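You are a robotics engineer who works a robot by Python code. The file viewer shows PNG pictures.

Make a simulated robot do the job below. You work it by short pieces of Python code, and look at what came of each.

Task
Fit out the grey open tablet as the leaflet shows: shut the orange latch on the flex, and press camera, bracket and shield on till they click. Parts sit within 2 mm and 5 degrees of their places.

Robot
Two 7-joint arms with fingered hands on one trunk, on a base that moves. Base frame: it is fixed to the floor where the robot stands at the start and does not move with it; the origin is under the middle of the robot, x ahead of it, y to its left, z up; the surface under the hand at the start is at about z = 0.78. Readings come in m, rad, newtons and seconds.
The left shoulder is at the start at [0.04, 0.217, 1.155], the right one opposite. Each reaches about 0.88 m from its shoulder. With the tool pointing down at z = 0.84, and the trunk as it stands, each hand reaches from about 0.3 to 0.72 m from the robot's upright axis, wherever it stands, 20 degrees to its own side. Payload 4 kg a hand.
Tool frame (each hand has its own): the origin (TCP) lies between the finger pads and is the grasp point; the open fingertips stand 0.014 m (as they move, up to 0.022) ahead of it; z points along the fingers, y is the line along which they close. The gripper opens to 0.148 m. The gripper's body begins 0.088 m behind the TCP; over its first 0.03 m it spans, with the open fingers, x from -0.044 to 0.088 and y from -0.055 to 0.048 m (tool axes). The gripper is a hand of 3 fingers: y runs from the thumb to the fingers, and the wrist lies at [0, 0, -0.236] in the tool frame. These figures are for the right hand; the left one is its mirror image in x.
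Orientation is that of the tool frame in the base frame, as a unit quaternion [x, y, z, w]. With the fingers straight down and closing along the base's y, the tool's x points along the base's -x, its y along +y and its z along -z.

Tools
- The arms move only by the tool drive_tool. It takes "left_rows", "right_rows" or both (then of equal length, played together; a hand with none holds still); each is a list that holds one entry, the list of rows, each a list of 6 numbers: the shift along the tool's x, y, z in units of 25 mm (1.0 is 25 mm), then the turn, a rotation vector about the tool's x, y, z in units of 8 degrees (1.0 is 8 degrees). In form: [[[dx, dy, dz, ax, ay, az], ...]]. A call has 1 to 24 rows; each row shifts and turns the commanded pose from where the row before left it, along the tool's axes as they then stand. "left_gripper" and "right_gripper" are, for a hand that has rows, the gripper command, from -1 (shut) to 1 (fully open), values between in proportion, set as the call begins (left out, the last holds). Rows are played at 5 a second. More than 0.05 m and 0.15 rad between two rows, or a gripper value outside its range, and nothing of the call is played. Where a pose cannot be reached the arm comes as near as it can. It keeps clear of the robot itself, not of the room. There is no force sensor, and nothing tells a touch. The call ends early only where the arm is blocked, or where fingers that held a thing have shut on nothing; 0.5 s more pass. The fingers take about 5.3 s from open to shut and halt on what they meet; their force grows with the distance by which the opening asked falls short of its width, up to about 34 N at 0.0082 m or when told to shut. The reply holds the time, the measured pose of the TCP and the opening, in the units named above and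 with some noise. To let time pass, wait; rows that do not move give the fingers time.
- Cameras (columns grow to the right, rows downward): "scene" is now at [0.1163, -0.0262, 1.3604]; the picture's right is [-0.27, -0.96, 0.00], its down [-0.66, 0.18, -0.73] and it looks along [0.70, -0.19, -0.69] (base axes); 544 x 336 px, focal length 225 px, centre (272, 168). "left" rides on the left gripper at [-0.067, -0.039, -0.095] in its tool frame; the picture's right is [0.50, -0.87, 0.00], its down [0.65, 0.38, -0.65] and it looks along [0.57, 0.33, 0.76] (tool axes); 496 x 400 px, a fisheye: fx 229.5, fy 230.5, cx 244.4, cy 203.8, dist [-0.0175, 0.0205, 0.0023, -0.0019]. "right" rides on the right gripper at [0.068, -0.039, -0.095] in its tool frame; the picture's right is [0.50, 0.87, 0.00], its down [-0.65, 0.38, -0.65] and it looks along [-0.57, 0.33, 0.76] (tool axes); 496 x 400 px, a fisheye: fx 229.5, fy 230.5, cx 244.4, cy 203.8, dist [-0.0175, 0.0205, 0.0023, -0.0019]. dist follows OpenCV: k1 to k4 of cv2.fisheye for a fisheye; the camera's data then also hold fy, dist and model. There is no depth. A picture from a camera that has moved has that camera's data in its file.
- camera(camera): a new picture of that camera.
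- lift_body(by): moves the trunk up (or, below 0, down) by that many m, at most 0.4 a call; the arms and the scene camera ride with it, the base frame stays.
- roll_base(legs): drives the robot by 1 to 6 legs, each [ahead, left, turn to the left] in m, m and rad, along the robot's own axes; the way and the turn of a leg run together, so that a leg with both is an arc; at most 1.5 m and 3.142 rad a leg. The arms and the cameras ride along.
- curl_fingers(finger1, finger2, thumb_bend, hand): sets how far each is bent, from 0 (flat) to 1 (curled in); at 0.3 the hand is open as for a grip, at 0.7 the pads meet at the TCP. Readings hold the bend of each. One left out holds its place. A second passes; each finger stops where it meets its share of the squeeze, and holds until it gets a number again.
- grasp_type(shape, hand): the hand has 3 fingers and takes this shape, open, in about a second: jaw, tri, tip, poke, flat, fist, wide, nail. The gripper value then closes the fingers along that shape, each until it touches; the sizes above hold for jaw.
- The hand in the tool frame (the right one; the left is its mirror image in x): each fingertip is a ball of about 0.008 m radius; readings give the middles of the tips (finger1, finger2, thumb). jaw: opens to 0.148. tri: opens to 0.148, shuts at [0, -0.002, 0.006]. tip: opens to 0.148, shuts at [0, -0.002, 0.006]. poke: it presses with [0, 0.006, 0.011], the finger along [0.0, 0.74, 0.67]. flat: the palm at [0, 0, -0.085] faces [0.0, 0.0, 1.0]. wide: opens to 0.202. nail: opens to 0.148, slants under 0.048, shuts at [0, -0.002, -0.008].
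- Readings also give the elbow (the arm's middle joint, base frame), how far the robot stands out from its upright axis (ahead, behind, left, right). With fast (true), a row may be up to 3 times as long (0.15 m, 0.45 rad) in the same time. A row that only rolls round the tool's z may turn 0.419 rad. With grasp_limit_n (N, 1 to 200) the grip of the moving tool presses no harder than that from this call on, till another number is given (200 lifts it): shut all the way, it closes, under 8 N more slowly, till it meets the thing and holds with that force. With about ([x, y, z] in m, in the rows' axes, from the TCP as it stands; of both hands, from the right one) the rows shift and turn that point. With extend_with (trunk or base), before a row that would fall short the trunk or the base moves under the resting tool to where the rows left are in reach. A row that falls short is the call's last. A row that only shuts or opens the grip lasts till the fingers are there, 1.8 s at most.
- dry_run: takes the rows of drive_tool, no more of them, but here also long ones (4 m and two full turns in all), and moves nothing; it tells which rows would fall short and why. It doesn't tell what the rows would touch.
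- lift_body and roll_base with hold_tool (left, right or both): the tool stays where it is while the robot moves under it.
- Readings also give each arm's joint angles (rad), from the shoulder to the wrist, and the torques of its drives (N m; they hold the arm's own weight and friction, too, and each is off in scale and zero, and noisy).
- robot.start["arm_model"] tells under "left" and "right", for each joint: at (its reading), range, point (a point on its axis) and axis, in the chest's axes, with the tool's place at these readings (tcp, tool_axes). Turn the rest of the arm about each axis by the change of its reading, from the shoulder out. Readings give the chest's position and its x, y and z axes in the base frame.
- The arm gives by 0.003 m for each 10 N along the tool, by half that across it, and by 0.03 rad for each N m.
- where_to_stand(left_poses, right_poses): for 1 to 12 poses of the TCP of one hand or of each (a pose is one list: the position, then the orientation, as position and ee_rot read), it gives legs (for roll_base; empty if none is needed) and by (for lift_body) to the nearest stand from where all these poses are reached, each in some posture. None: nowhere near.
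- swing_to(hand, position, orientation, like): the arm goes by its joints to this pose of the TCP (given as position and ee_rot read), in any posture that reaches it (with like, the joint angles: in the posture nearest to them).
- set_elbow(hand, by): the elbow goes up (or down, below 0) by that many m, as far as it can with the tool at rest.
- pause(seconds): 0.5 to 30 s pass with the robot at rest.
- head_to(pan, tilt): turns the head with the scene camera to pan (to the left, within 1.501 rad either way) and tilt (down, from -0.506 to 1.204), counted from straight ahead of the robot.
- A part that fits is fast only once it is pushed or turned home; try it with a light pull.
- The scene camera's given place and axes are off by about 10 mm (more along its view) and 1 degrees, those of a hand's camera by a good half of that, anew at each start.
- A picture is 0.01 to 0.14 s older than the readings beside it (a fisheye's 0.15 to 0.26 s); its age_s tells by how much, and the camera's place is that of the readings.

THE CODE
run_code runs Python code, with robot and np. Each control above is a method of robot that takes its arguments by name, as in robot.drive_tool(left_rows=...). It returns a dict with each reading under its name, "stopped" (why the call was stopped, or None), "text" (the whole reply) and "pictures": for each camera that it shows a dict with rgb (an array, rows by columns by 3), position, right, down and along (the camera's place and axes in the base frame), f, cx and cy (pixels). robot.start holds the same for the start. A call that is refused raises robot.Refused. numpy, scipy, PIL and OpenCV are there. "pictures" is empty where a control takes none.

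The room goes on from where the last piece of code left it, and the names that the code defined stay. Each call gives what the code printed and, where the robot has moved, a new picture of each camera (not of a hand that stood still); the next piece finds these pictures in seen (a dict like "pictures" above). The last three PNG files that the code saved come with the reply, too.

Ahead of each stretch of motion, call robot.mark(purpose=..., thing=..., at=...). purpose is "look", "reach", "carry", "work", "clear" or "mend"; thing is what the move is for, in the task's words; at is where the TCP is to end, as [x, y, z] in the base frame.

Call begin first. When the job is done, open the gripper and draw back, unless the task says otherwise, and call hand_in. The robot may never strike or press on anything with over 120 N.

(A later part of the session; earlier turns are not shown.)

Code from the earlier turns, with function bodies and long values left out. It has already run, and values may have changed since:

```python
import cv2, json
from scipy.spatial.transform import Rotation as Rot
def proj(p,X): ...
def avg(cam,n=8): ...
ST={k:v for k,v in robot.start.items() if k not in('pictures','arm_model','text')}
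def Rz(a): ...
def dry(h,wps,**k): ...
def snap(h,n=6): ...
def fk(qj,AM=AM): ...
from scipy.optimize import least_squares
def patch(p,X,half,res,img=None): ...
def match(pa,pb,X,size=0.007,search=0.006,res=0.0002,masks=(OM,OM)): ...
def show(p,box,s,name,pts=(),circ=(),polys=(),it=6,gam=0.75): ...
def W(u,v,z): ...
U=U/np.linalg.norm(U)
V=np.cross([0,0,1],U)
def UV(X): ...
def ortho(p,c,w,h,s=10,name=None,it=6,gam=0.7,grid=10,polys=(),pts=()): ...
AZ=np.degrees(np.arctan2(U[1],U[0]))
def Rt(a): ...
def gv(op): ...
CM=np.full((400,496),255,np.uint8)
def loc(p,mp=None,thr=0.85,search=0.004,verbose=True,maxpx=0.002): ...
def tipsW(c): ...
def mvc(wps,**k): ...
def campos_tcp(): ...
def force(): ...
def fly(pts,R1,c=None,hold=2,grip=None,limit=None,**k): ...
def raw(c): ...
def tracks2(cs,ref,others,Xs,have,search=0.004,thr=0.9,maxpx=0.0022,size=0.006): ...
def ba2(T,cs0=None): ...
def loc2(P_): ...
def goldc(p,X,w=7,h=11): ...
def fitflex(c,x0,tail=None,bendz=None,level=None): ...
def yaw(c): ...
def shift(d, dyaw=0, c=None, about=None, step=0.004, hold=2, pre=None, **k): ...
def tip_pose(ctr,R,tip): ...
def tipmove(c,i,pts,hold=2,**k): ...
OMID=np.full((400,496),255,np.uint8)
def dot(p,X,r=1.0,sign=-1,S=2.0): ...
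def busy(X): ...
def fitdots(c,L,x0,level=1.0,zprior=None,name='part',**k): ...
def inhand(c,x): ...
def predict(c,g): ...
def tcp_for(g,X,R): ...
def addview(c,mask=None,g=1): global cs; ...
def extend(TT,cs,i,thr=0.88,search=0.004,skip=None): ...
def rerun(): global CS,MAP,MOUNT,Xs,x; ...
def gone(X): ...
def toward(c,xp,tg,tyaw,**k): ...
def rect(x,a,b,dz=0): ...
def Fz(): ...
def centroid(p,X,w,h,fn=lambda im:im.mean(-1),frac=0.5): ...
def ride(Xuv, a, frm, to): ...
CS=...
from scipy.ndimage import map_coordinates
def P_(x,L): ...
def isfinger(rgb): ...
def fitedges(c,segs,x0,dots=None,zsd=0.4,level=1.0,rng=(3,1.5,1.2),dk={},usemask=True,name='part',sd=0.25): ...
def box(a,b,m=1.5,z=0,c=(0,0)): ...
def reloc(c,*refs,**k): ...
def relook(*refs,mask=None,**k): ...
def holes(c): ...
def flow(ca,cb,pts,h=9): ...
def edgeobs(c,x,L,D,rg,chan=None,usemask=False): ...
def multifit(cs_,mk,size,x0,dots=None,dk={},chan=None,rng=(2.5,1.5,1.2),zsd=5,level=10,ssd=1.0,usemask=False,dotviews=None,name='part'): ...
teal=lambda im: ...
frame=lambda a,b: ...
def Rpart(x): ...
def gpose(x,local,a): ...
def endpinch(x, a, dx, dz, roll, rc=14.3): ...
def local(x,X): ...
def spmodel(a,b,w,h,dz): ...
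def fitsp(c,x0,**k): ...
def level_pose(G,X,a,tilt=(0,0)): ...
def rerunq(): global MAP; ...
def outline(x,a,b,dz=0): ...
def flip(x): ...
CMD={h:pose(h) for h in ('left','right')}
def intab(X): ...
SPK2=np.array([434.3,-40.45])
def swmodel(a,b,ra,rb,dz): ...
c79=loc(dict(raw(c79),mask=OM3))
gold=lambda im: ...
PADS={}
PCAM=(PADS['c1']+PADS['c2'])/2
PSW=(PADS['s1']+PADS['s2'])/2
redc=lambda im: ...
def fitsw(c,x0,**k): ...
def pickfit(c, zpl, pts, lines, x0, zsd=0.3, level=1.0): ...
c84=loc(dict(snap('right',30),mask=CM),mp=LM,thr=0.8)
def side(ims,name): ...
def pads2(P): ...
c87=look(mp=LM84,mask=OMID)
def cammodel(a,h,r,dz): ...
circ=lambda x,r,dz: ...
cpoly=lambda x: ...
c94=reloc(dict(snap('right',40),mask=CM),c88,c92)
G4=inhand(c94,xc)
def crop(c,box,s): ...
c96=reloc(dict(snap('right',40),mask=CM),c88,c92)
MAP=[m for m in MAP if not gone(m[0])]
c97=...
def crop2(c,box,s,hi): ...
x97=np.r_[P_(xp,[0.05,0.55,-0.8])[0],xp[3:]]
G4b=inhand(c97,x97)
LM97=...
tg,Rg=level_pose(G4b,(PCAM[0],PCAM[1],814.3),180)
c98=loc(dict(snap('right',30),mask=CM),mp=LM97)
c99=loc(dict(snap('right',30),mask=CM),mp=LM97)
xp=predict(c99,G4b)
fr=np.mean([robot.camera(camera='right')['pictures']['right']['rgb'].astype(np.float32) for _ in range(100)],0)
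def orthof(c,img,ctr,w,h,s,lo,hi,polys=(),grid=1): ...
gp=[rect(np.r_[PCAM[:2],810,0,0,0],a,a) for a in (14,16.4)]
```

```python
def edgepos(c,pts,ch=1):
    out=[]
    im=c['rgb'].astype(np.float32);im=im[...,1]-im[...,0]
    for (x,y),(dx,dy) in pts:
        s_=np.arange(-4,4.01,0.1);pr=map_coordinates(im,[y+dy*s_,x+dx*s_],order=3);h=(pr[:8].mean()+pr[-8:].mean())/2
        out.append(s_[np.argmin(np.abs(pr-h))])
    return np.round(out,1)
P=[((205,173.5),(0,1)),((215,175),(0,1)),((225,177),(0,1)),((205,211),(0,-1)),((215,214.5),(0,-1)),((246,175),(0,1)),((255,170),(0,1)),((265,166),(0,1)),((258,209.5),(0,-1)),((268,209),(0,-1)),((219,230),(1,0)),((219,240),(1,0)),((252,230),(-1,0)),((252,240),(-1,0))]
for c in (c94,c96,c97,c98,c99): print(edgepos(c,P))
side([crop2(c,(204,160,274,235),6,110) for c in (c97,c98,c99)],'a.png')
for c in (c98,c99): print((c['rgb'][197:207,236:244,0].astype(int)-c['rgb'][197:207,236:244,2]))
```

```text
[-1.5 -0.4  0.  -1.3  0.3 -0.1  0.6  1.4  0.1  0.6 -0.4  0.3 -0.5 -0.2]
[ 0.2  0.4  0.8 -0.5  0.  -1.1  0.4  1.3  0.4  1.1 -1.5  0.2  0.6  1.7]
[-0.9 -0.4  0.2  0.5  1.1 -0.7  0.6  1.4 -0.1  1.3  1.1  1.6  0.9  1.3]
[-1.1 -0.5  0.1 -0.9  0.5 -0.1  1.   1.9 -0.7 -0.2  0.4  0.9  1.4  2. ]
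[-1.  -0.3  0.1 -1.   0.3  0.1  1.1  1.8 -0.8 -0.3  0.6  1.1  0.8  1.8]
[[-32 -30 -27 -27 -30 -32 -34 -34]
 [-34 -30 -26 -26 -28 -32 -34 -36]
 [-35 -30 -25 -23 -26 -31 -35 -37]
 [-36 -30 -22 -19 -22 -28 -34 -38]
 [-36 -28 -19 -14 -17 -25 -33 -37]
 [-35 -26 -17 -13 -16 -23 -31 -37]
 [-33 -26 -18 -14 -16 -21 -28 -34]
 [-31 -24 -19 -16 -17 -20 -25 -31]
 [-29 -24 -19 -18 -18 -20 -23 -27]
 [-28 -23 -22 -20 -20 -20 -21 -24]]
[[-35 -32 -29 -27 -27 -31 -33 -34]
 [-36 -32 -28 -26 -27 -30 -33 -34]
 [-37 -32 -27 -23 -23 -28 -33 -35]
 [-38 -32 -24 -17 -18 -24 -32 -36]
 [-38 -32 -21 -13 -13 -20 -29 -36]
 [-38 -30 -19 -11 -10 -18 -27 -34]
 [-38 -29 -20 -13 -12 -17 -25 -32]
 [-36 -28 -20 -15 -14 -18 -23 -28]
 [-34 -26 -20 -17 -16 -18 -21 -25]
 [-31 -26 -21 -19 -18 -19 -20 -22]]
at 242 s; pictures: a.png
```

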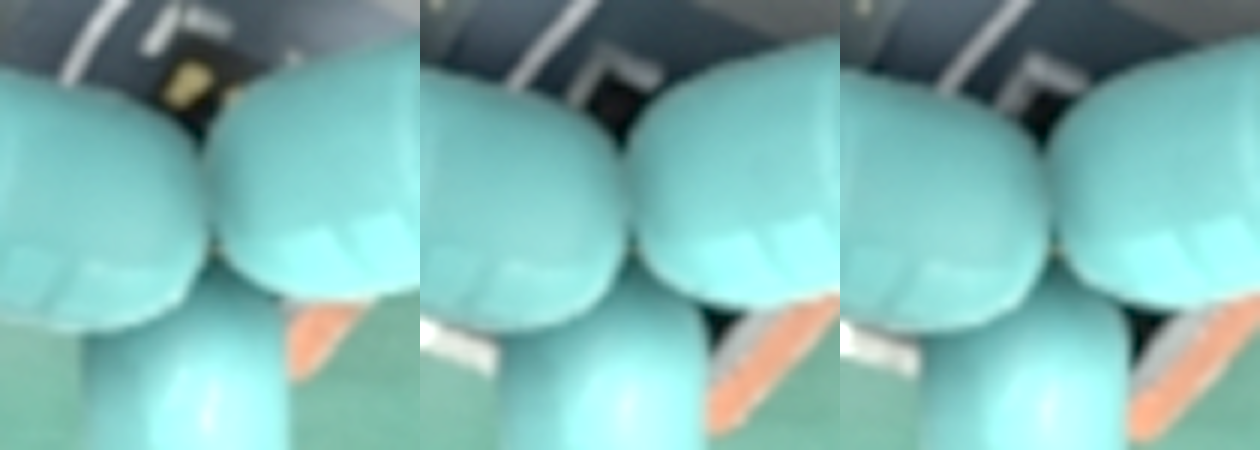

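```python
shift((0.75,0.1,0),hold=2)
c100=loc(dict(snap('right',40),mask=CM),mp=LM97)
xp=predict(c100,G4b);print(xp,Fz(),np.round(c100['tips']*1e3,1))
side([orthof(c99,fr[...,0],(534,-50,810),12,12,38,0,35,gp),orthof(c100,c100['rgb'][...,0],(534,-50,810),12,12,38,0,35,gp),crop2(c100,(220,160,254,195),13,60)],'a.png')
```

```text
t 242.4 uvz [541.83 -48.02 812.9 ] err [0.21 0.23 1.92] deg [0.3  0.03 0.02] open 0.0027 q [0.422, 1.339, -0.99, 2.061, -2.405, 1.347, 2.429] tau [5.81, 11.75, 5.67, 1.79, -0.34, 0.1, -0.1]
loc n 22 med 0.1 corr [-1.07 -0.04 -0.47] [-0.02 -0.06  1.94] sd [0.03 0.03 0.11] TCP [540.76 -48.06 812.43] yaw 0.44 zaxis [-2.4  66.05]
[ 540.36    -44.69    813.17      0.3033    0.0292 -179.8731] [-2.9 -0.7  5.5] [[10.4  4.7 -7.9]
 [-9.5  6.  -7.9]
 [ 0.1 -7.2 -7.7]]
at 242 s; pictures: scene, a.png
```

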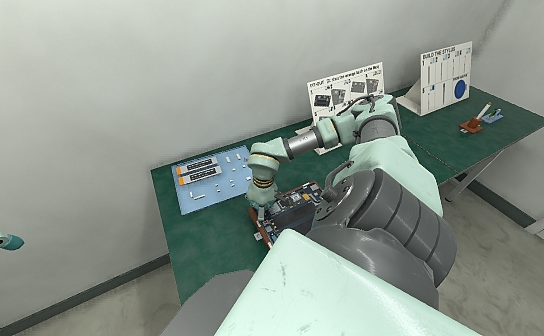

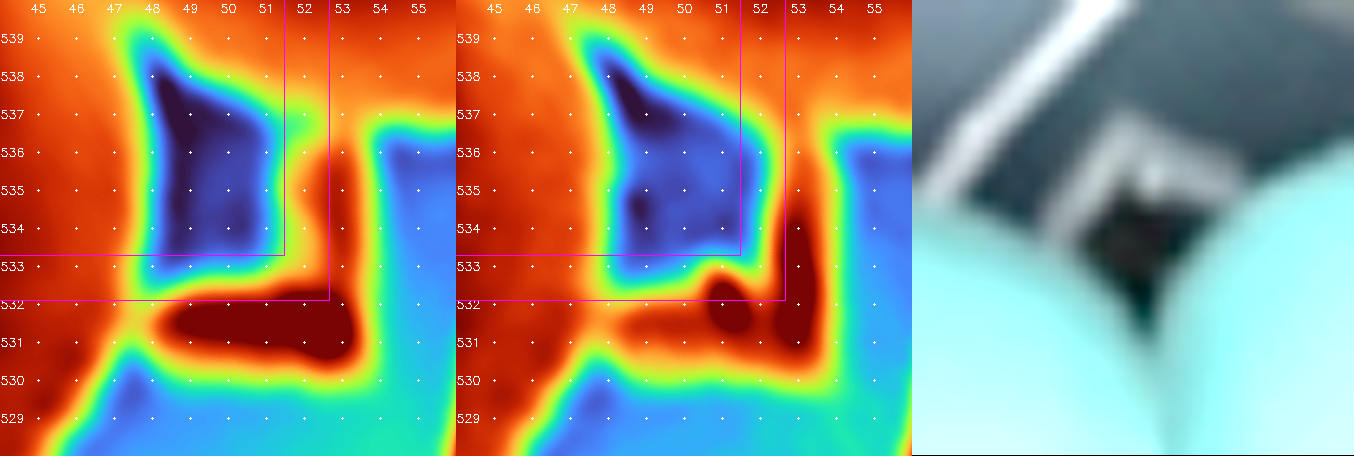

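```python
shift((-0.5,0,1.5),hold=0)
mvc([],grip=gv(0.019),hold=2)
c101=loc(dict(snap('right',30),mask=OMID),mp=LM97)
xh=np.r_[PCAM[:2],811.3,0,0,180]
side([ortho(c101,(*PCAM[:2],811.3),30,30,22,grid=5,gam=0.45),ortho(c101,(*PCAM[:2],811.3),30,30,22,grid=5,gam=0.45,polys=cpoly(xh)+gp)],'a.png')
```

```text
t 242.9 uvz [541.85 -48.11 812.9 ] err [0.73 0.14 0.42] deg [0.3  0.03 0.02] open 0.0027 q [0.422, 1.339, -0.99, 2.063, -2.405, 1.347, 2.431] tau [5.49, 13.03, 5.71, 2.71, -0.24, 0.08, -0.03]
t 244.7 uvz [541.9  -48.41 812.3 ] err [ 0.78 -0.16 -0.18] deg [0.3  0.03 0.02] open 0.0196 q [0.421, 1.339, -0.99, 2.063, -2.405, 1.347, 2.431] tau [6.69, 11.86, 6.28, 3.09, 0.1, 0.05, -0.08]
loc n 23 med 0.07 corr [-0.82 -0.29 -0.25] [-0.26  0.07  1.82] sd [0.03 0.03 0.11] TCP [541.09 -48.7  812.05] yaw 0.43 zaxis [-2.52 65.8 ]
at 245 s; pictures: scene, right, a.png
```

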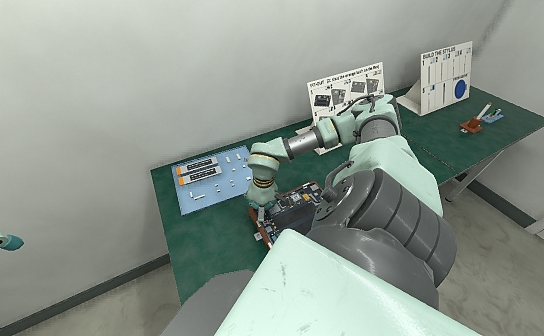

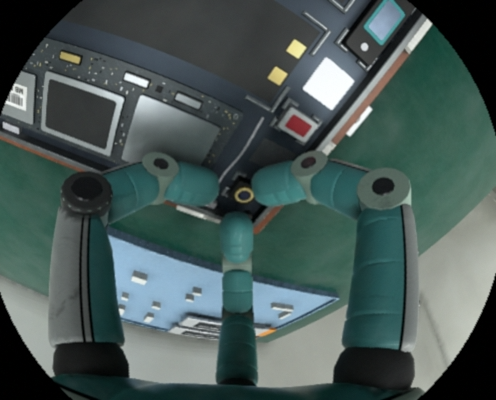

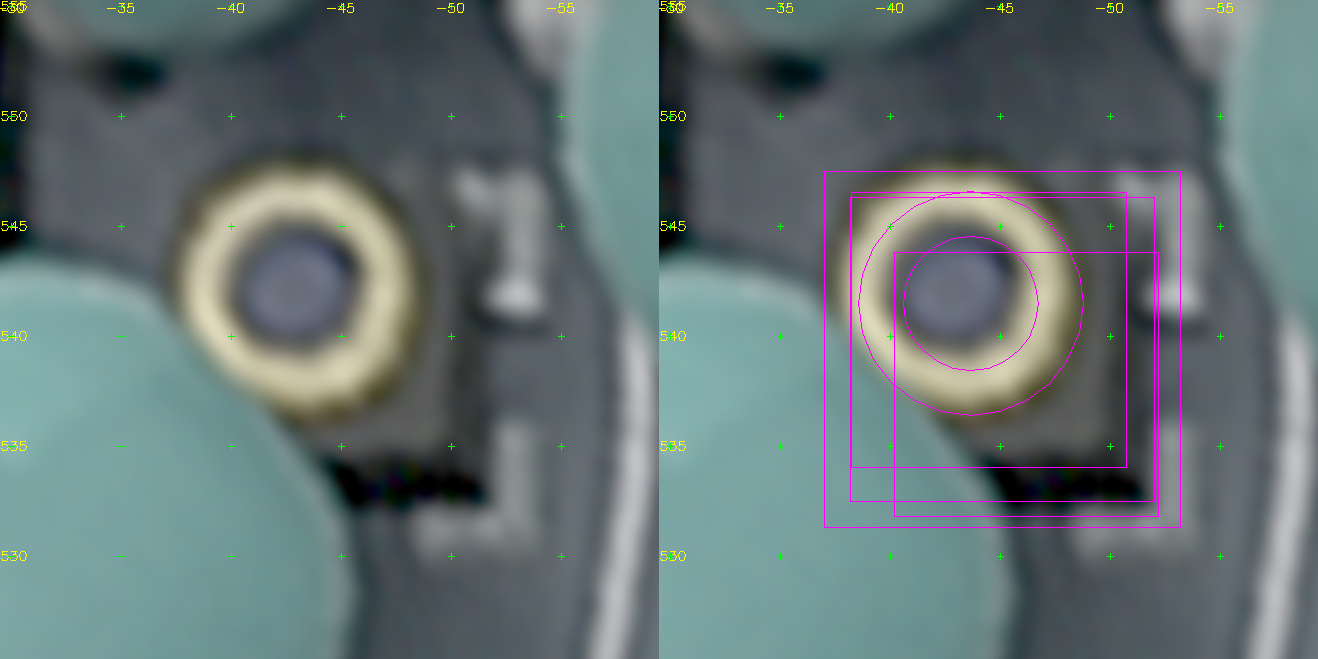

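```python
robot.mark(purpose='work',thing='camera',at=list(W(PCAM[0],PCAM[1],811.5)))
CMD['right']=(c101['tcp'][0].copy(),c101['tcp'][1].copy())
mvc([(W(540.3,-44.5,817),Rt(0),0.003)],hold=0)
mvc([],grip=-1,limit=200,hold=1)
c102=loc(dict(snap('right',12),mask=CM),mp=LM97)
print([UV(t) for t in tipsW(c102)],UV(np.mean(tipsW(c102),0)))
```

```text
t 245.8 uvz [541.25 -43.34 818.3 ] err [0.95 1.16 1.3 ] deg [ 0.24 -0.09 -0.12] open 0.0195 q [0.476, 1.302, -1.011, 2.087, -2.492, 1.494, 2.438] tau [7.32, 10.94, 6.0, 3.73, 0.01, 0.13, -0.07]
t 247.2 uvz [541.24 -43.24 818.4 ] err [0.94 1.26 1.4 ] deg [ 0.24 -0.09 -0.12] open 0.0 q [0.476, 1.302, -1.011, 2.087, -2.492, 1.496, 2.438] tau [6.51, 11.54, 6.49, 3.33, 0.03, 0.1, -0.03]
loc n 27 med 0.1 corr [-1.   -0.94 -0.53] [-0.7   0.75  1.56] sd [0.04 0.03 0.12] TCP [540.23 -44.18 817.87] yaw -0.04 zaxis [0.87 3.47]
[array([534.43, -40.1 , 824.78]), array([547.53, -40.61, 824.69]), array([540.22, -52.11, 826.04])] [540.73 -44.28 825.17]
at 247 s; pictures: scene, right
```

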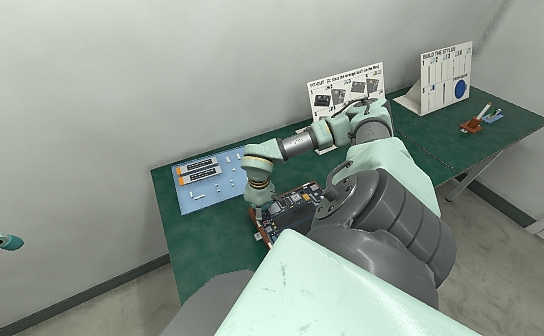

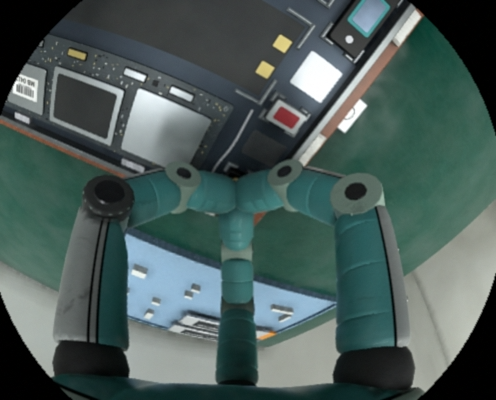

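```python
TAU0=np.array(ST['right_joint torques'])
mvc([(W(540.2,-44.5,813),Rt(0),0.002),(W(540.2,-44.5,804.5),Rt(0),0.0015)],hold=2)
c103=loc(dict(snap('right',12),mask=CM),mp=LM97)
print(Fz(),[UV(t) for t in tipsW(c103)])
```

```text
t 249.7 uvz [540.09 -42.54 810.  ] err [-0.11  1.96  5.5 ] deg [ 0.36 -0.2  -0.12] open 0.0 q [0.463, 1.29, -1.012, 2.068, -2.498, 1.477, 2.438] tau [4.37, 9.98, 3.99, 1.4, -0.37, -0.16, -0.05]
loc n 23 med 0.14 corr [-0.38 -1.18  0.12] [-1.41  1.09  2.49] sd [0.03 0.03 0.12] TCP [539.71 -43.72 810.12] yaw 0.02 zaxis [2.32 4.93]
[-2.2 -0.1 12. ] [array([534.59, -40.17, 819.82]), array([545.09, -40.57, 819.75]), array([539.99, -49.78, 820.89])]
at 250 s; pictures: scene, right
```

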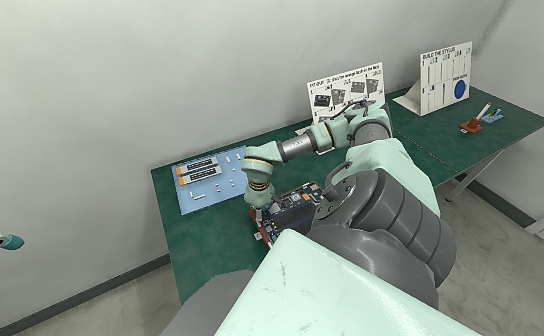

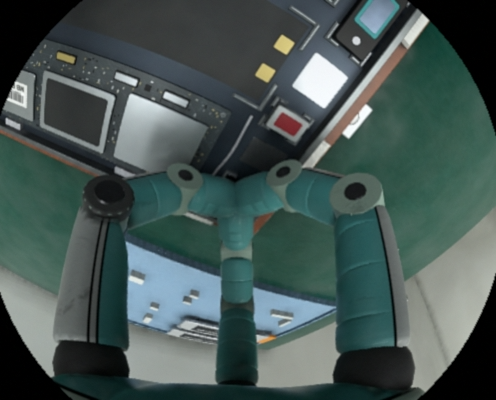

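```python
shift((0,0,-2.8),step=0.0015,hold=1)
c104=loc(dict(snap('right',8),mask=CM),mp=LM97)
print(Fz(),[UV(t) for t in tipsW(c104)])
mvc([(W(540.3,-45.5,814),Rt(0),0.004)],hold=0)
mvc([],grip=gv(0.019),hold=2)
c105=loc(dict(snap('right',30),mask=OMID),mp=LM97)
side([ortho(c101,(*PCAM[:2],811.3),30,30,22,grid=5,gam=0.45,polys=cpoly(xh)),ortho(c105,(*PCAM[:2],811.3),30,30,22,grid=5,gam=0.45,polys=cpoly(xh))],'a.png')
def ringc(c,z=813):
    A=patch(c,W(*PCAM[:2],z),100,0.1e-3);g=A[...,0]+A[...,1]-A[...,2]*1.2
    yy,xx=np.mgrid[-65:66,-65:66]*0.1;rr=np.hypot(xx,yy);k=np.exp(-(rr-4)**2/1.5).astype(np.float32);k-=k.mean()
    m=cv2.matchTemplate(np.maximum(A[...,0]-0,0),k,cv2.TM_CCORR);j,i=np.unravel_index(m.argmax(),m.shape);return np.round([-(j-35)*.1,-(i-35)*.1],2)
print(ringc(c101),ringc(c105))
```

```text
t 250.4 uvz [540.01 -42.66 809.9 ] err [-0.19  1.84  8.2 ] deg [ 0.26 -0.32 -0.12] open 0.0 q [0.461, 1.288, -1.012, 2.066, -2.501, 1.473, 2.44] tau [1.97, 7.97, 2.68, 0.33, -0.27, -0.37, -0.06]
loc n 23 med 0.13 corr [-0.28 -1.16  0.07] [-0.09  1.49  2.21] sd [0.03 0.03 0.12] TCP [539.72 -43.82 809.97] yaw 0.00 zaxis [4.11 4.45]
[-3.3 -1.4 21.7] [array([534.58, -40.26, 819.67]), array([545.08, -40.66, 819.61]), array([539.98, -49.87, 820.74])]
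t 252.6 uvz [541.29 -45.17 815.2 ] err [0.99 0.33 1.2 ] deg [ 0.23  0.02 -0.12] open 0.0 q [0.468, 1.299, -1.007, 2.079, -2.492, 1.489, 2.435] tau [6.43, 10.92, 6.32, 3.17, 0.04, 0.06, -0.05]
t 254.1 uvz [541.16 -44.99 815.1 ] err [0.86 0.51 1.1 ] deg [ 0.23  0.02 -0.12] open 0.02 q [0.468, 1.299, -1.007, 2.079, -2.494, 1.487, 2.435] tau [6.4, 11.21, 6.0, 3.33, 0.08, 0.1, -0.05]
loc n 24 med 0.12 corr [-0.26 -0.06 -0.59] [-0.97 -0.06  1.54] sd [0.03 0.03 0.12] TCP [540.89 -45.04 814.51] yaw -0.04 zaxis [-0.31  3.01]
[0.7 0.7] [-0.2 -0.2]
at 254 s; pictures: scene, right, a.png
```

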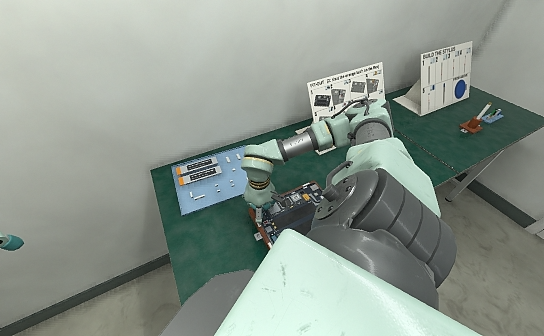

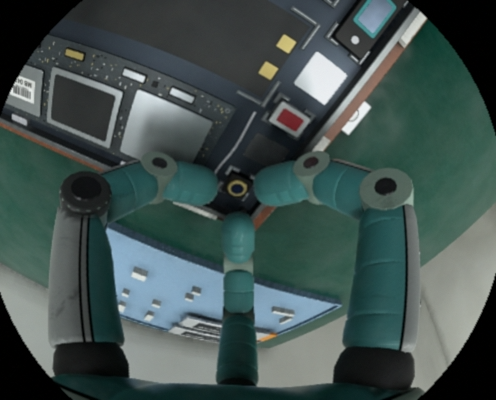

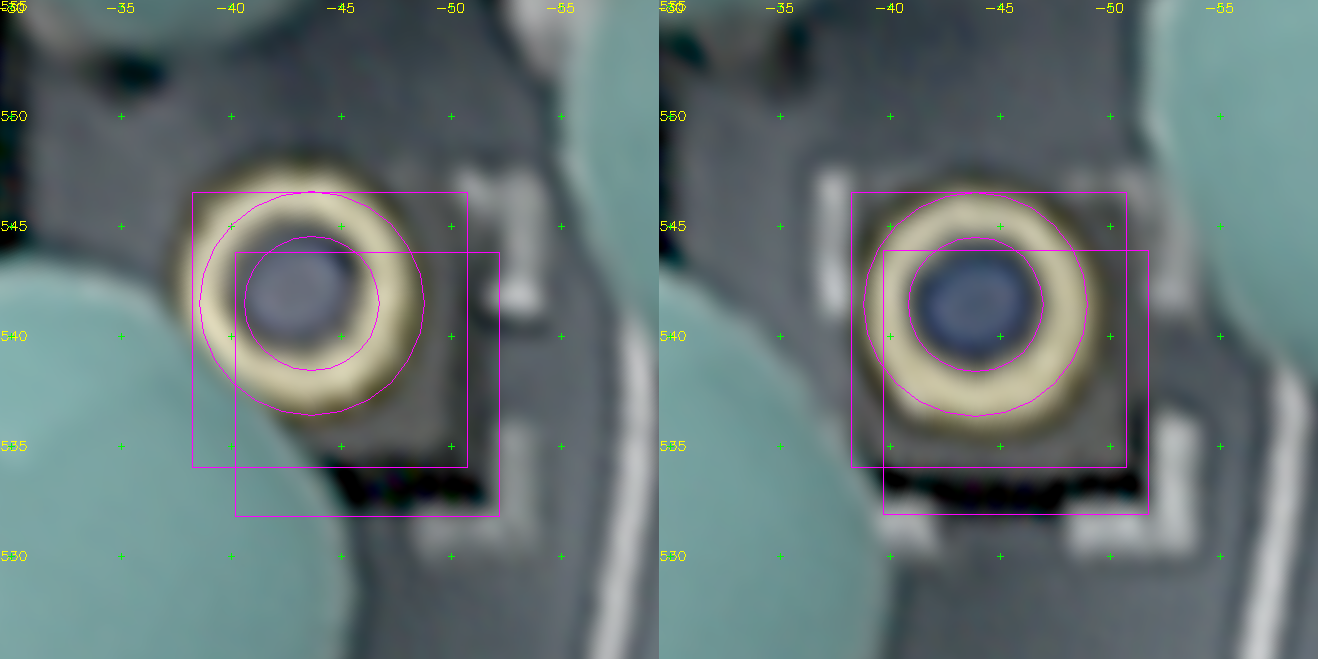

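```python
mvc([(W(539.9,-46.5,814),Rt(0),0.004),(W(539.9,-46.5,810.0),Rt(0),0.002)],grip=gv(0.0125),hold=0)
mvc([],grip=-1,limit=2,hold=2)
c106=loc(dict(snap('right',8),mask=CM),mp=LM97);print(np.round(c106['tips']*1e3,1))
TAU0=np.array(ST['right_joint torques'])
shift((0,0,3.0),step=0.001,hold=2)
c107=loc(dict(snap('right',8),mask=CM),mp=LM97);print(np.round(c107['tips']*1e3,1),Fz())
side([crop2(c,(204,150,274,225),8,110) for c in (c106,c107)],'a.png')
```

```text
t 255.0 uvz [539.62 -45.48 810.  ] err [-0.28  1.02  0.  ] deg [ 0.23  0.02 -0.12] open 0.0122 q [0.459, 1.295, -1.009, 2.073, -2.498, 1.477, 2.438] tau [6.08, 11.02, 6.18, 3.19, -0.06, 0.07, -0.02]
t 256.0 uvz [539.57 -45.19 810.4 ] err [-0.33  1.31  0.4 ] deg [ 0.23  0.02 -0.12] open 0.0024 q [0.459, 1.295, -1.009, 2.073, -2.496, 1.478, 2.438] tau [6.36, 11.18, 5.51, 3.26, -0.09, 0.3, -0.05]
loc n 25 med 0.08 corr [ 0.47 -1.25  1.11] [-1.16  0.05  0.94] sd [0.03 0.03 0.11] TCP [540.03 -46.43 811.51] yaw -0.07 zaxis [-0.42  2.82]
[[ 8.5  4.9 -8.1]
 [-8.8  5.6 -7.8]
 [-0.1 -8.8 -7.9]]
t 257.1 uvz [540.17 -43.54 813.4 ] err [0.27 2.96 0.4 ] deg [ 0.23  0.02 -0.12] open 0.0024 q [0.463, 1.297, -1.007, 2.077, -2.496, 1.485, 2.438] tau [7.59, 11.77, 6.9, 3.47, 0.0, -0.01, -0.13]
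loc n 25 med 0.15 corr [-0.   -2.05 -1.99] [-3.7  -0.71  1.84] sd [0.03 0.03 0.12] TCP [540.17 -45.59 811.41] yaw -0.02 zaxis [0.34 0.28]
[[ 9.   4.6 -6.7]
 [-8.8  5.6 -7.8]
 [-0.1 -8.8 -7.9]] [-1.  -0.3 -3.4]
at 257 s; pictures: scene, right, a.png
```

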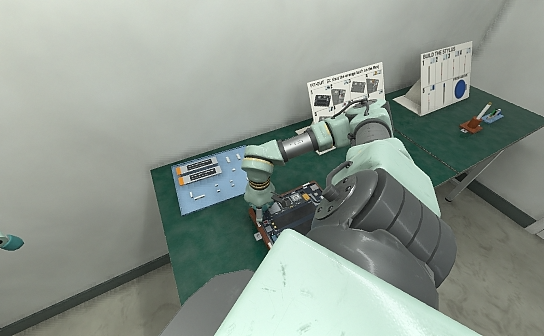

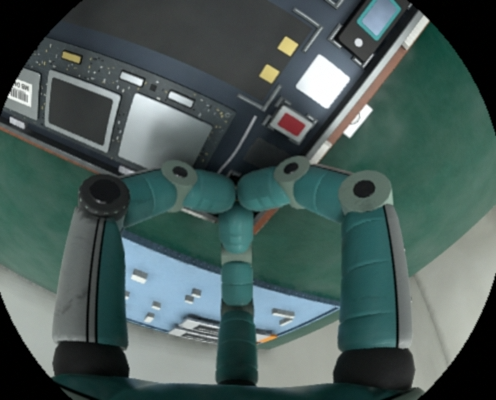

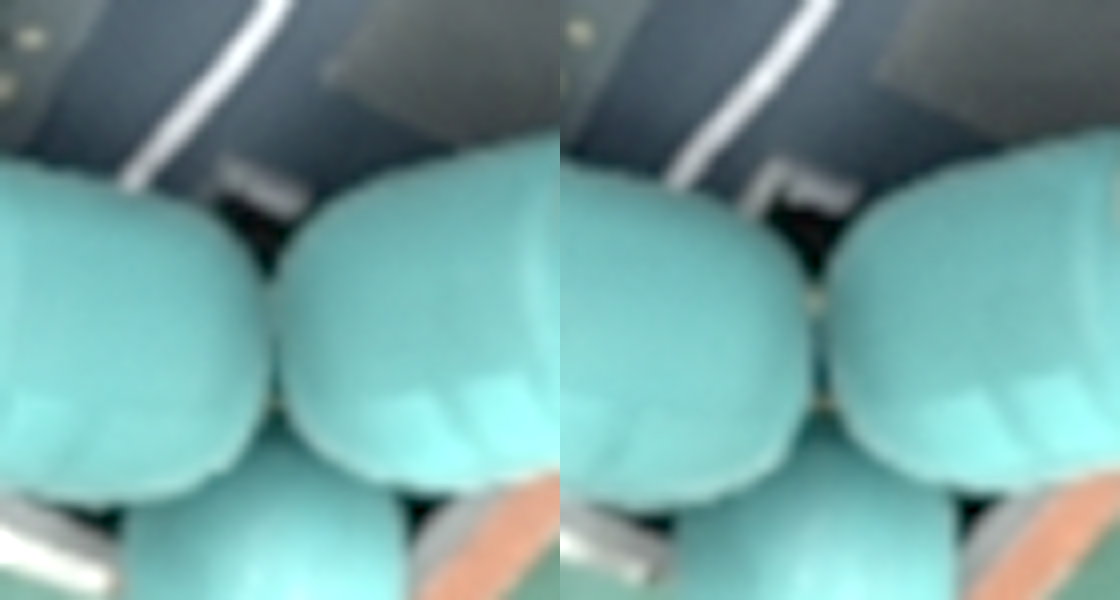

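```python
shift((0,0,-3.0),step=0.001,hold=0)
robot.mark(purpose='clear',thing='camera',at=list(W(540,-46,830)))
mvc([],grip=gv(0.0125),hold=1)
shift((0,0,20),step=0.007,hold=2)
c108=loc(dict(snap('right',20),mask=CM),mp=LM97);print(ringc(c108))
ortho(c108,(490,-60,811.3),80,140,8,'a.png',gam=0.55,polys=cpoly(xh)+[outline(np.r_[PSW[:2],811.4,0,0,90],16,11),outline(np.r_[SPK2,812.3,0,0,0],42,15.7)]);
ortho(CS[21],(835,85,797.5),190,120,6,'b.png');ortho(CS[4],(835,85,797.5),190,120,6,'c.png');
```

```text
t 257.9 uvz [540.24 -44.96 810.6 ] err [0.34 1.54 0.6 ] deg [ 0.23  0.02 -0.12] open 0.0025 q [0.459, 1.295, -1.007, 2.073, -2.496, 1.477, 2.438] tau [5.96, 11.74, 6.09, 2.86, -0.14, 0.08, -0.04]
t 258.8 uvz [540.7  -45.28 811.5 ] err [0.8  1.22 1.5 ] deg [ 0.23  0.02 -0.12] open 0.0115 q [0.457, 1.297, -1.009, 2.072, -2.496, 1.477, 2.438] tau [6.45, 10.94, 5.92, 3.4, 0.07, 0.14, -0.05]
t 259.9 uvz [539.46 -46.22 831.9 ] err [-0.44  0.28  1.9 ] deg [ 0.23  0.02 -0.12] open 0.012 q [0.482, 1.325, -0.991, 2.114, -2.477, 1.517, 2.431] tau [6.96, 11.3, 6.37, 3.22, 0.1, 0.2, -0.08]
loc n 27 med 0.13 corr [ 1.14 -0.47 -3.39] [-0.53 -1.39  1.84] sd [0.05 0.04 0.13] TCP [540.59 -46.69 828.51] yaw -0.02 zaxis [1.02 3.45]
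[-0.2 -0.1]
at 260 s; pictures: scene, right, a.png, b.png, c.png
```

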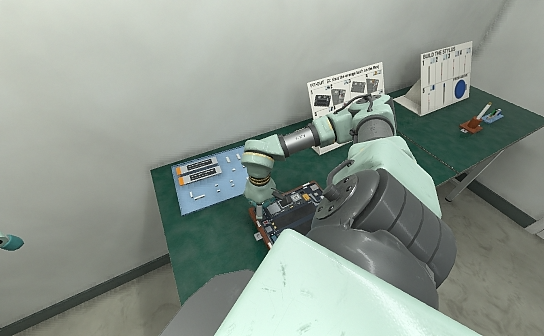

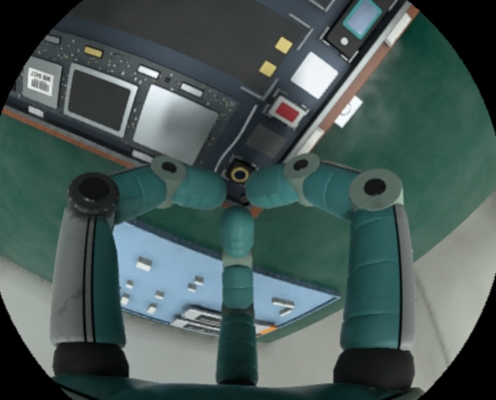

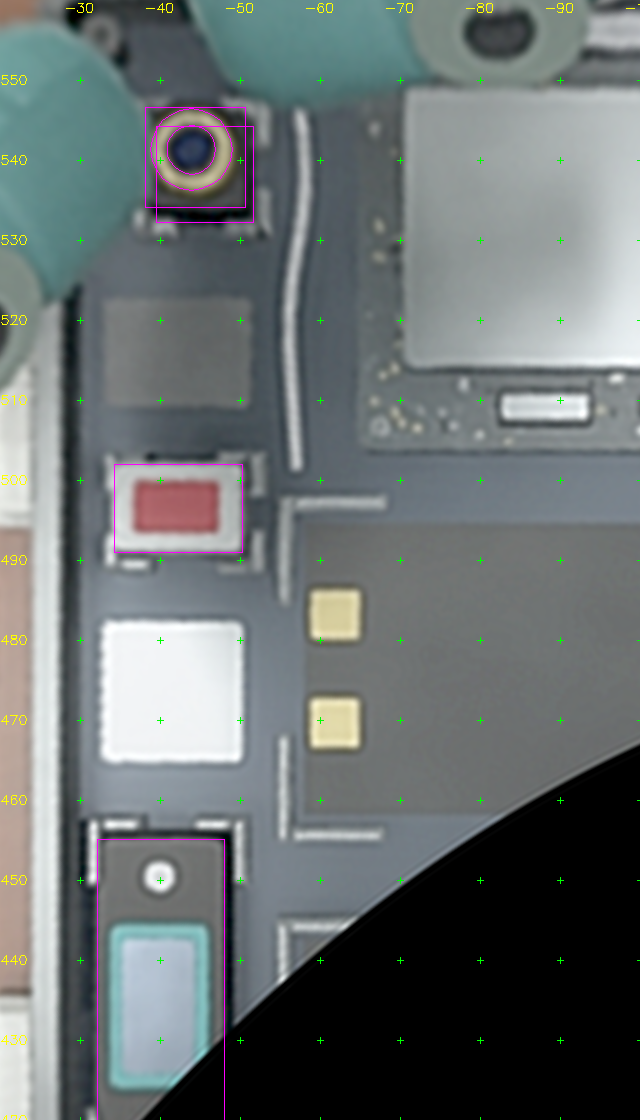

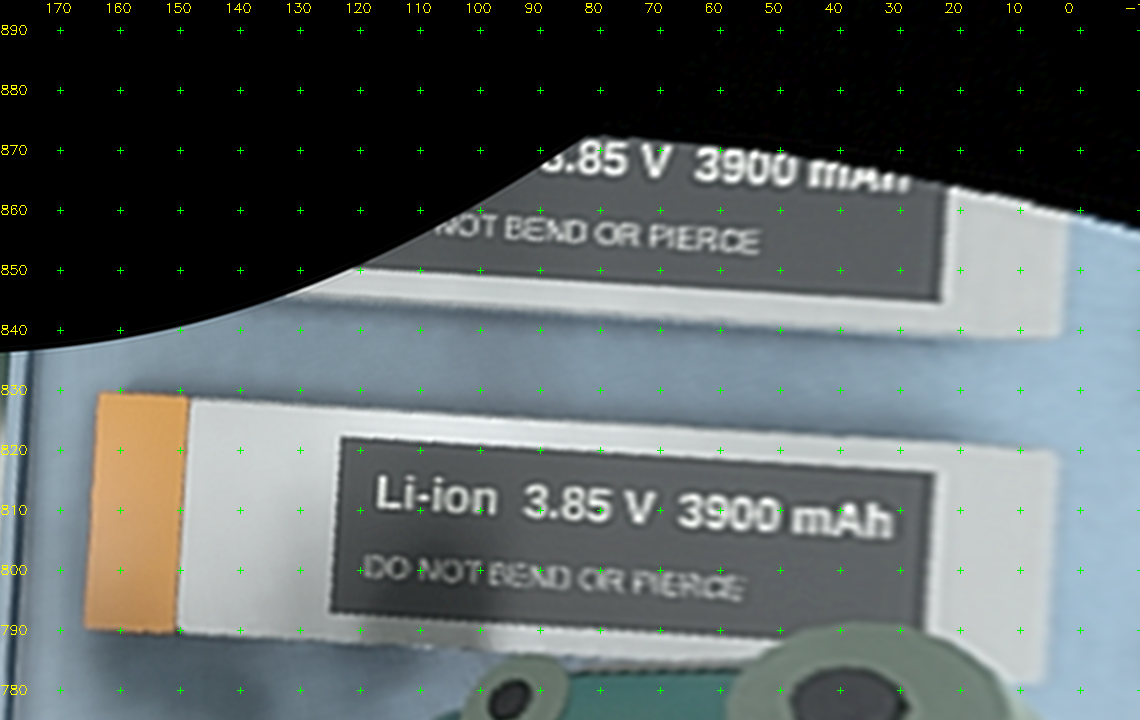

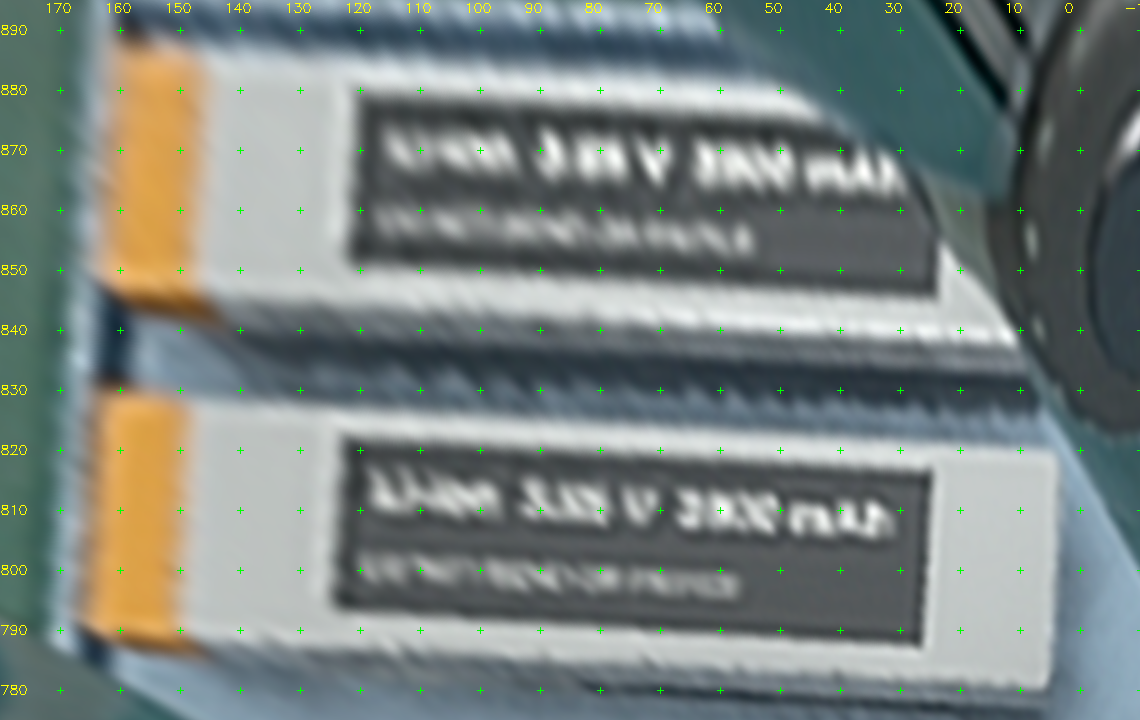

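```python
c108=loc(dict(snap('right',20),mask=CM),mp=LM97)
side([ortho(c,(480,-20,811),60,110,7,gam=0.7) for c in (c97,c105,c108)],'a.png')
for X in [W(495,-22,812),W(434,-22,812),W(478,-10,800),W(490,-10,800)]:
    for c in (c105,c107,c108):
        m=match(c97,c,X,size=0.006,search=0.004,masks=(CM,CM))
        print(UV(X),None if not m else (np.round(m[0]-proj(c,X),2),round(float(m[1]),2)))
```

```text
loc n 27 med 0.13 corr [ 1.14 -0.47 -3.4 ] [-0.55 -1.41  1.84] sd [0.05 0.04 0.13] TCP [540.59 -46.69 828.5 ] yaw -0.02 zaxis [1.03 3.43]
[495. -22. 812.] None
[495. -22. 812.] None
[495. -22. 812.] None
[434. -22. 812.] (array([ 0.25, -0.13]), 0.99)
[434. -22. 812.] None
[434. -22. 812.] (array([ 0.78, -0.67]), 0.98)
[478. -10. 800.] None
[478. -10. 800.] None
[478. -10. 800.] None
[490. -10. 800.] (array([ 0.48, -0.23]), 0.99)
[490. -10. 800.] None
[490. -10. 800.] (array([0.97, 0.36]), 0.94)
at 260 s; pictures: a.png
```

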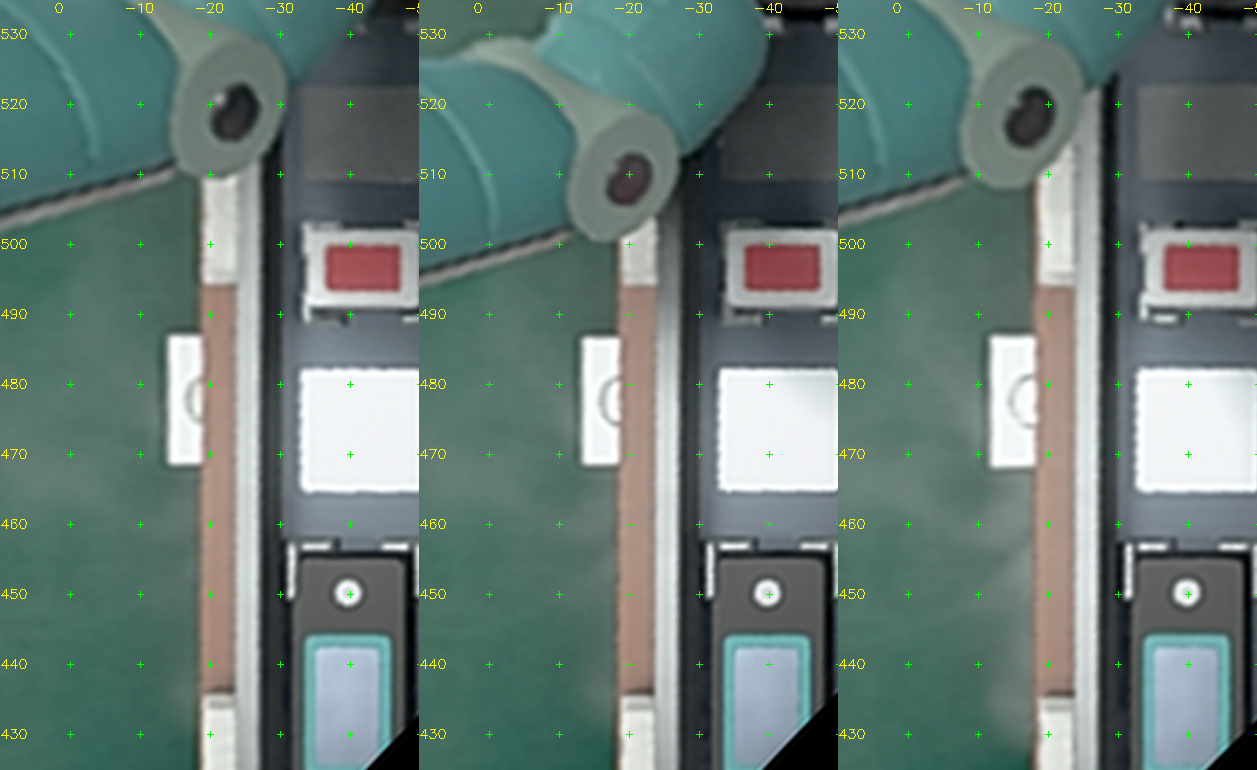

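```python
RNG=np.array(robot.start['arm_model']['right']['range'])
def chest_at(u,v,h,z):
    th=h+AZ;p=W(u,v,0);return Rz(th),p+Rz(th)@[0.0055,0.001,0]+[0,0,z]
def ikb(p,R,chest,q0,ez=1.1):
    C,c=chest
    def f(qj):
        a,b,pts=fk(qj)
        return np.r_[(C@a+c-p-[-0.003,0.001,0.004])*10,Rot.from_matrix(C@b@R.T).as_rotvec()*2,((C@pts[3]+c)[2]-ez)*0.05]
    r=least_squares(f,np.clip(q0,RNG[:,0]+.06,RNG[:,1]-.06),bounds=(RNG[:,0]+.05,RNG[:,1]-.05));return np.round(r.x,2),round(np.abs(r.fun[:3]).max()*100,1)
print(UV(np.array([*ST['robot x, y, heading'][:2],0])),ST['chest position'],UV(np.array(ST['right_elbow'])),UV(np.array(ST['left_position'])),UV(np.array(ST['left_elbow'])))
for st in [(78,146,55,1.255),(78,130,66,1.255),(78,110,66,1.255)]:
    print(st)
    for n,X,a in [('far',(872,82,808),27),('near',(814,84,808),27),('bay1',(431,-136,845),30),('bay2',(485,-136,822),30),('sim',(807,-113,787),60),('ins',(541,-300,810),0)]:
        print('  ',n,*ikb(W(*X),Rt(a),chest_at(*st),np.array([0.7,1.2,-1.1,1.5,-2.4,1.5,1.5]),1.15))
lp=avg('left',6);print(UV(lp['position']));show(lp,(0,0,496,400),2,'a.png');
```

```text
[ 69.42 145.35   0.  ] [0.0985, 0.1308, 1.2537] [ 439.98 -290.84 1157.9 ] [ 413.56  438.35 1162.4 ] [ 209.78  627.93 1371.8 ]
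(78, 146, 55, 1.255)
   far [ 0.9   1.12 -1.23  0.66 -1.93  1.41  1.14] 0.0
   near [ 0.5   1.26 -0.8   1.15 -2.13  1.43  1.45] 0.0
   bay1 [ 1.46  2.52 -2.41  2.41 -2.57  1.1   1.8 ] 0.0
   bay2 [ 1.7   2.52 -2.36  2.25 -2.51  1.31  1.55] 0.0
   sim [-0.41  1.28  0.04  0.96 -1.95  1.31  0.45] 0.0
   ins [-1.1   1.73 -1.17  1.64 -1.39 -0.82  2.87] 0.0
(78, 130, 66, 1.255)
   far [ 0.21  1.29 -0.48  0.82 -2.01  1.42  1.2 ] 0.0
   near [-0.41  1.27  0.13  1.24 -2.16  1.44  1.46] 0.0
   bay1 [ 1.23  2.52 -2.52  2.36 -2.54  0.76  2.09] 7.7
   bay2 [ 1.39  2.52 -2.48  2.22 -2.44  0.83  1.92] 0.0
   sim [ 1.18  1.62 -2.52  1.   -0.61  0.73  0.22] 0.0
   ins [-0.06  1.52 -2.43  1.59 -1.21 -1.08  2.95] 0.0
(78, 110, 66, 1.255)
   far [ 0.33  1.28 -0.61  0.81 -2.    1.42  1.23] 0.0
   near [-0.28  1.29 -0.    1.24 -2.16  1.44  1.5 ] 0.0
   bay1 [ 1.28  2.52 -2.52  2.41 -2.61  0.85  2.12] 6.2
   bay2 [ 1.05  2.15 -2.52  2.27 -2.81  0.51  2.75] 3.9
   sim [ 1.29  1.64 -2.52  1.05 -0.81  0.74  0.37] 0.0
   ins [-1.1   1.58 -1.31  1.66 -1.23 -0.98  2.87] 0.0
[ 491.82  438.32 1256.5 ]
at 260 s; pictures: a.png
```

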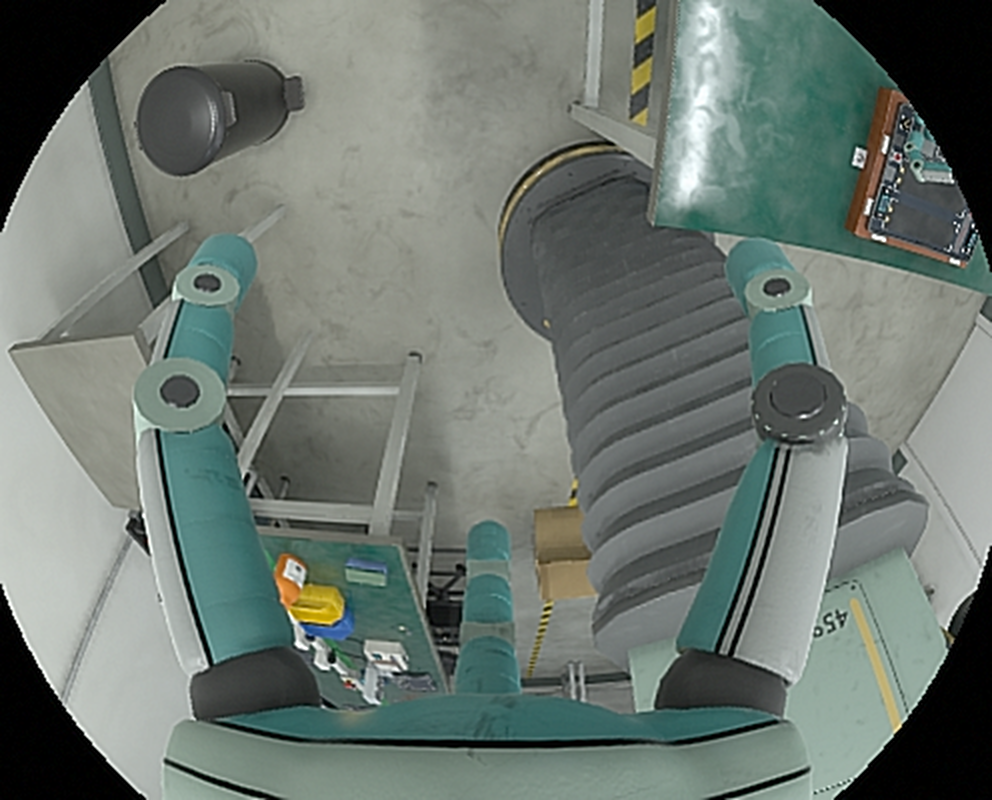

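```python
xb1=np.r_[805.2,84.8,797.5,0,0,-3.4];xb2=np.r_[862.8,82.5,797.5,0,0,-3.0]
tg,Rg=gpose(xb1,[8.8,0,10.5],30);print(tg)
dry('right',[(W(560,-35,845),Rt(2)),(W(tg[0],tg[1],830),Rg),(W(*tg),Rg),(W(tg[0]+6,tg[1]+1,tg[2]-3),Rg)]);
C,c=(np.array(ST['chest axes']).T,np.array(ST['chest position']))
print(ikb(W(*tg),Rg,(C,c),np.array([1.0,0.7,-1.2,1.0,-2.4,1.6,1.3]),1.1))
```

```text
(np.float64(813.9845104857292), np.float64(84.27810391253153), np.float64(808.0))
11 right hand would fall short: row 10, 11 (row 10: the arm is stretched; short by 0.007 m and 0.0 rad; the last pose is in reach with the trunk moved by -0.05 m; with extend_with the robot looks for a place from which the rows are in reach)
right fingertips at the last pose, as now bent (base frame): [[0.809, -0.065, 0.813], [0.832, -0.059, 0.813], [0.826, -0.082, 0.813]]
(array([ 1.13,  0.4 , -0.7 ,  0.28, -2.81,  1.61,  0.92]), np.float64(0.0))
at 260 s; pictures: scene
```

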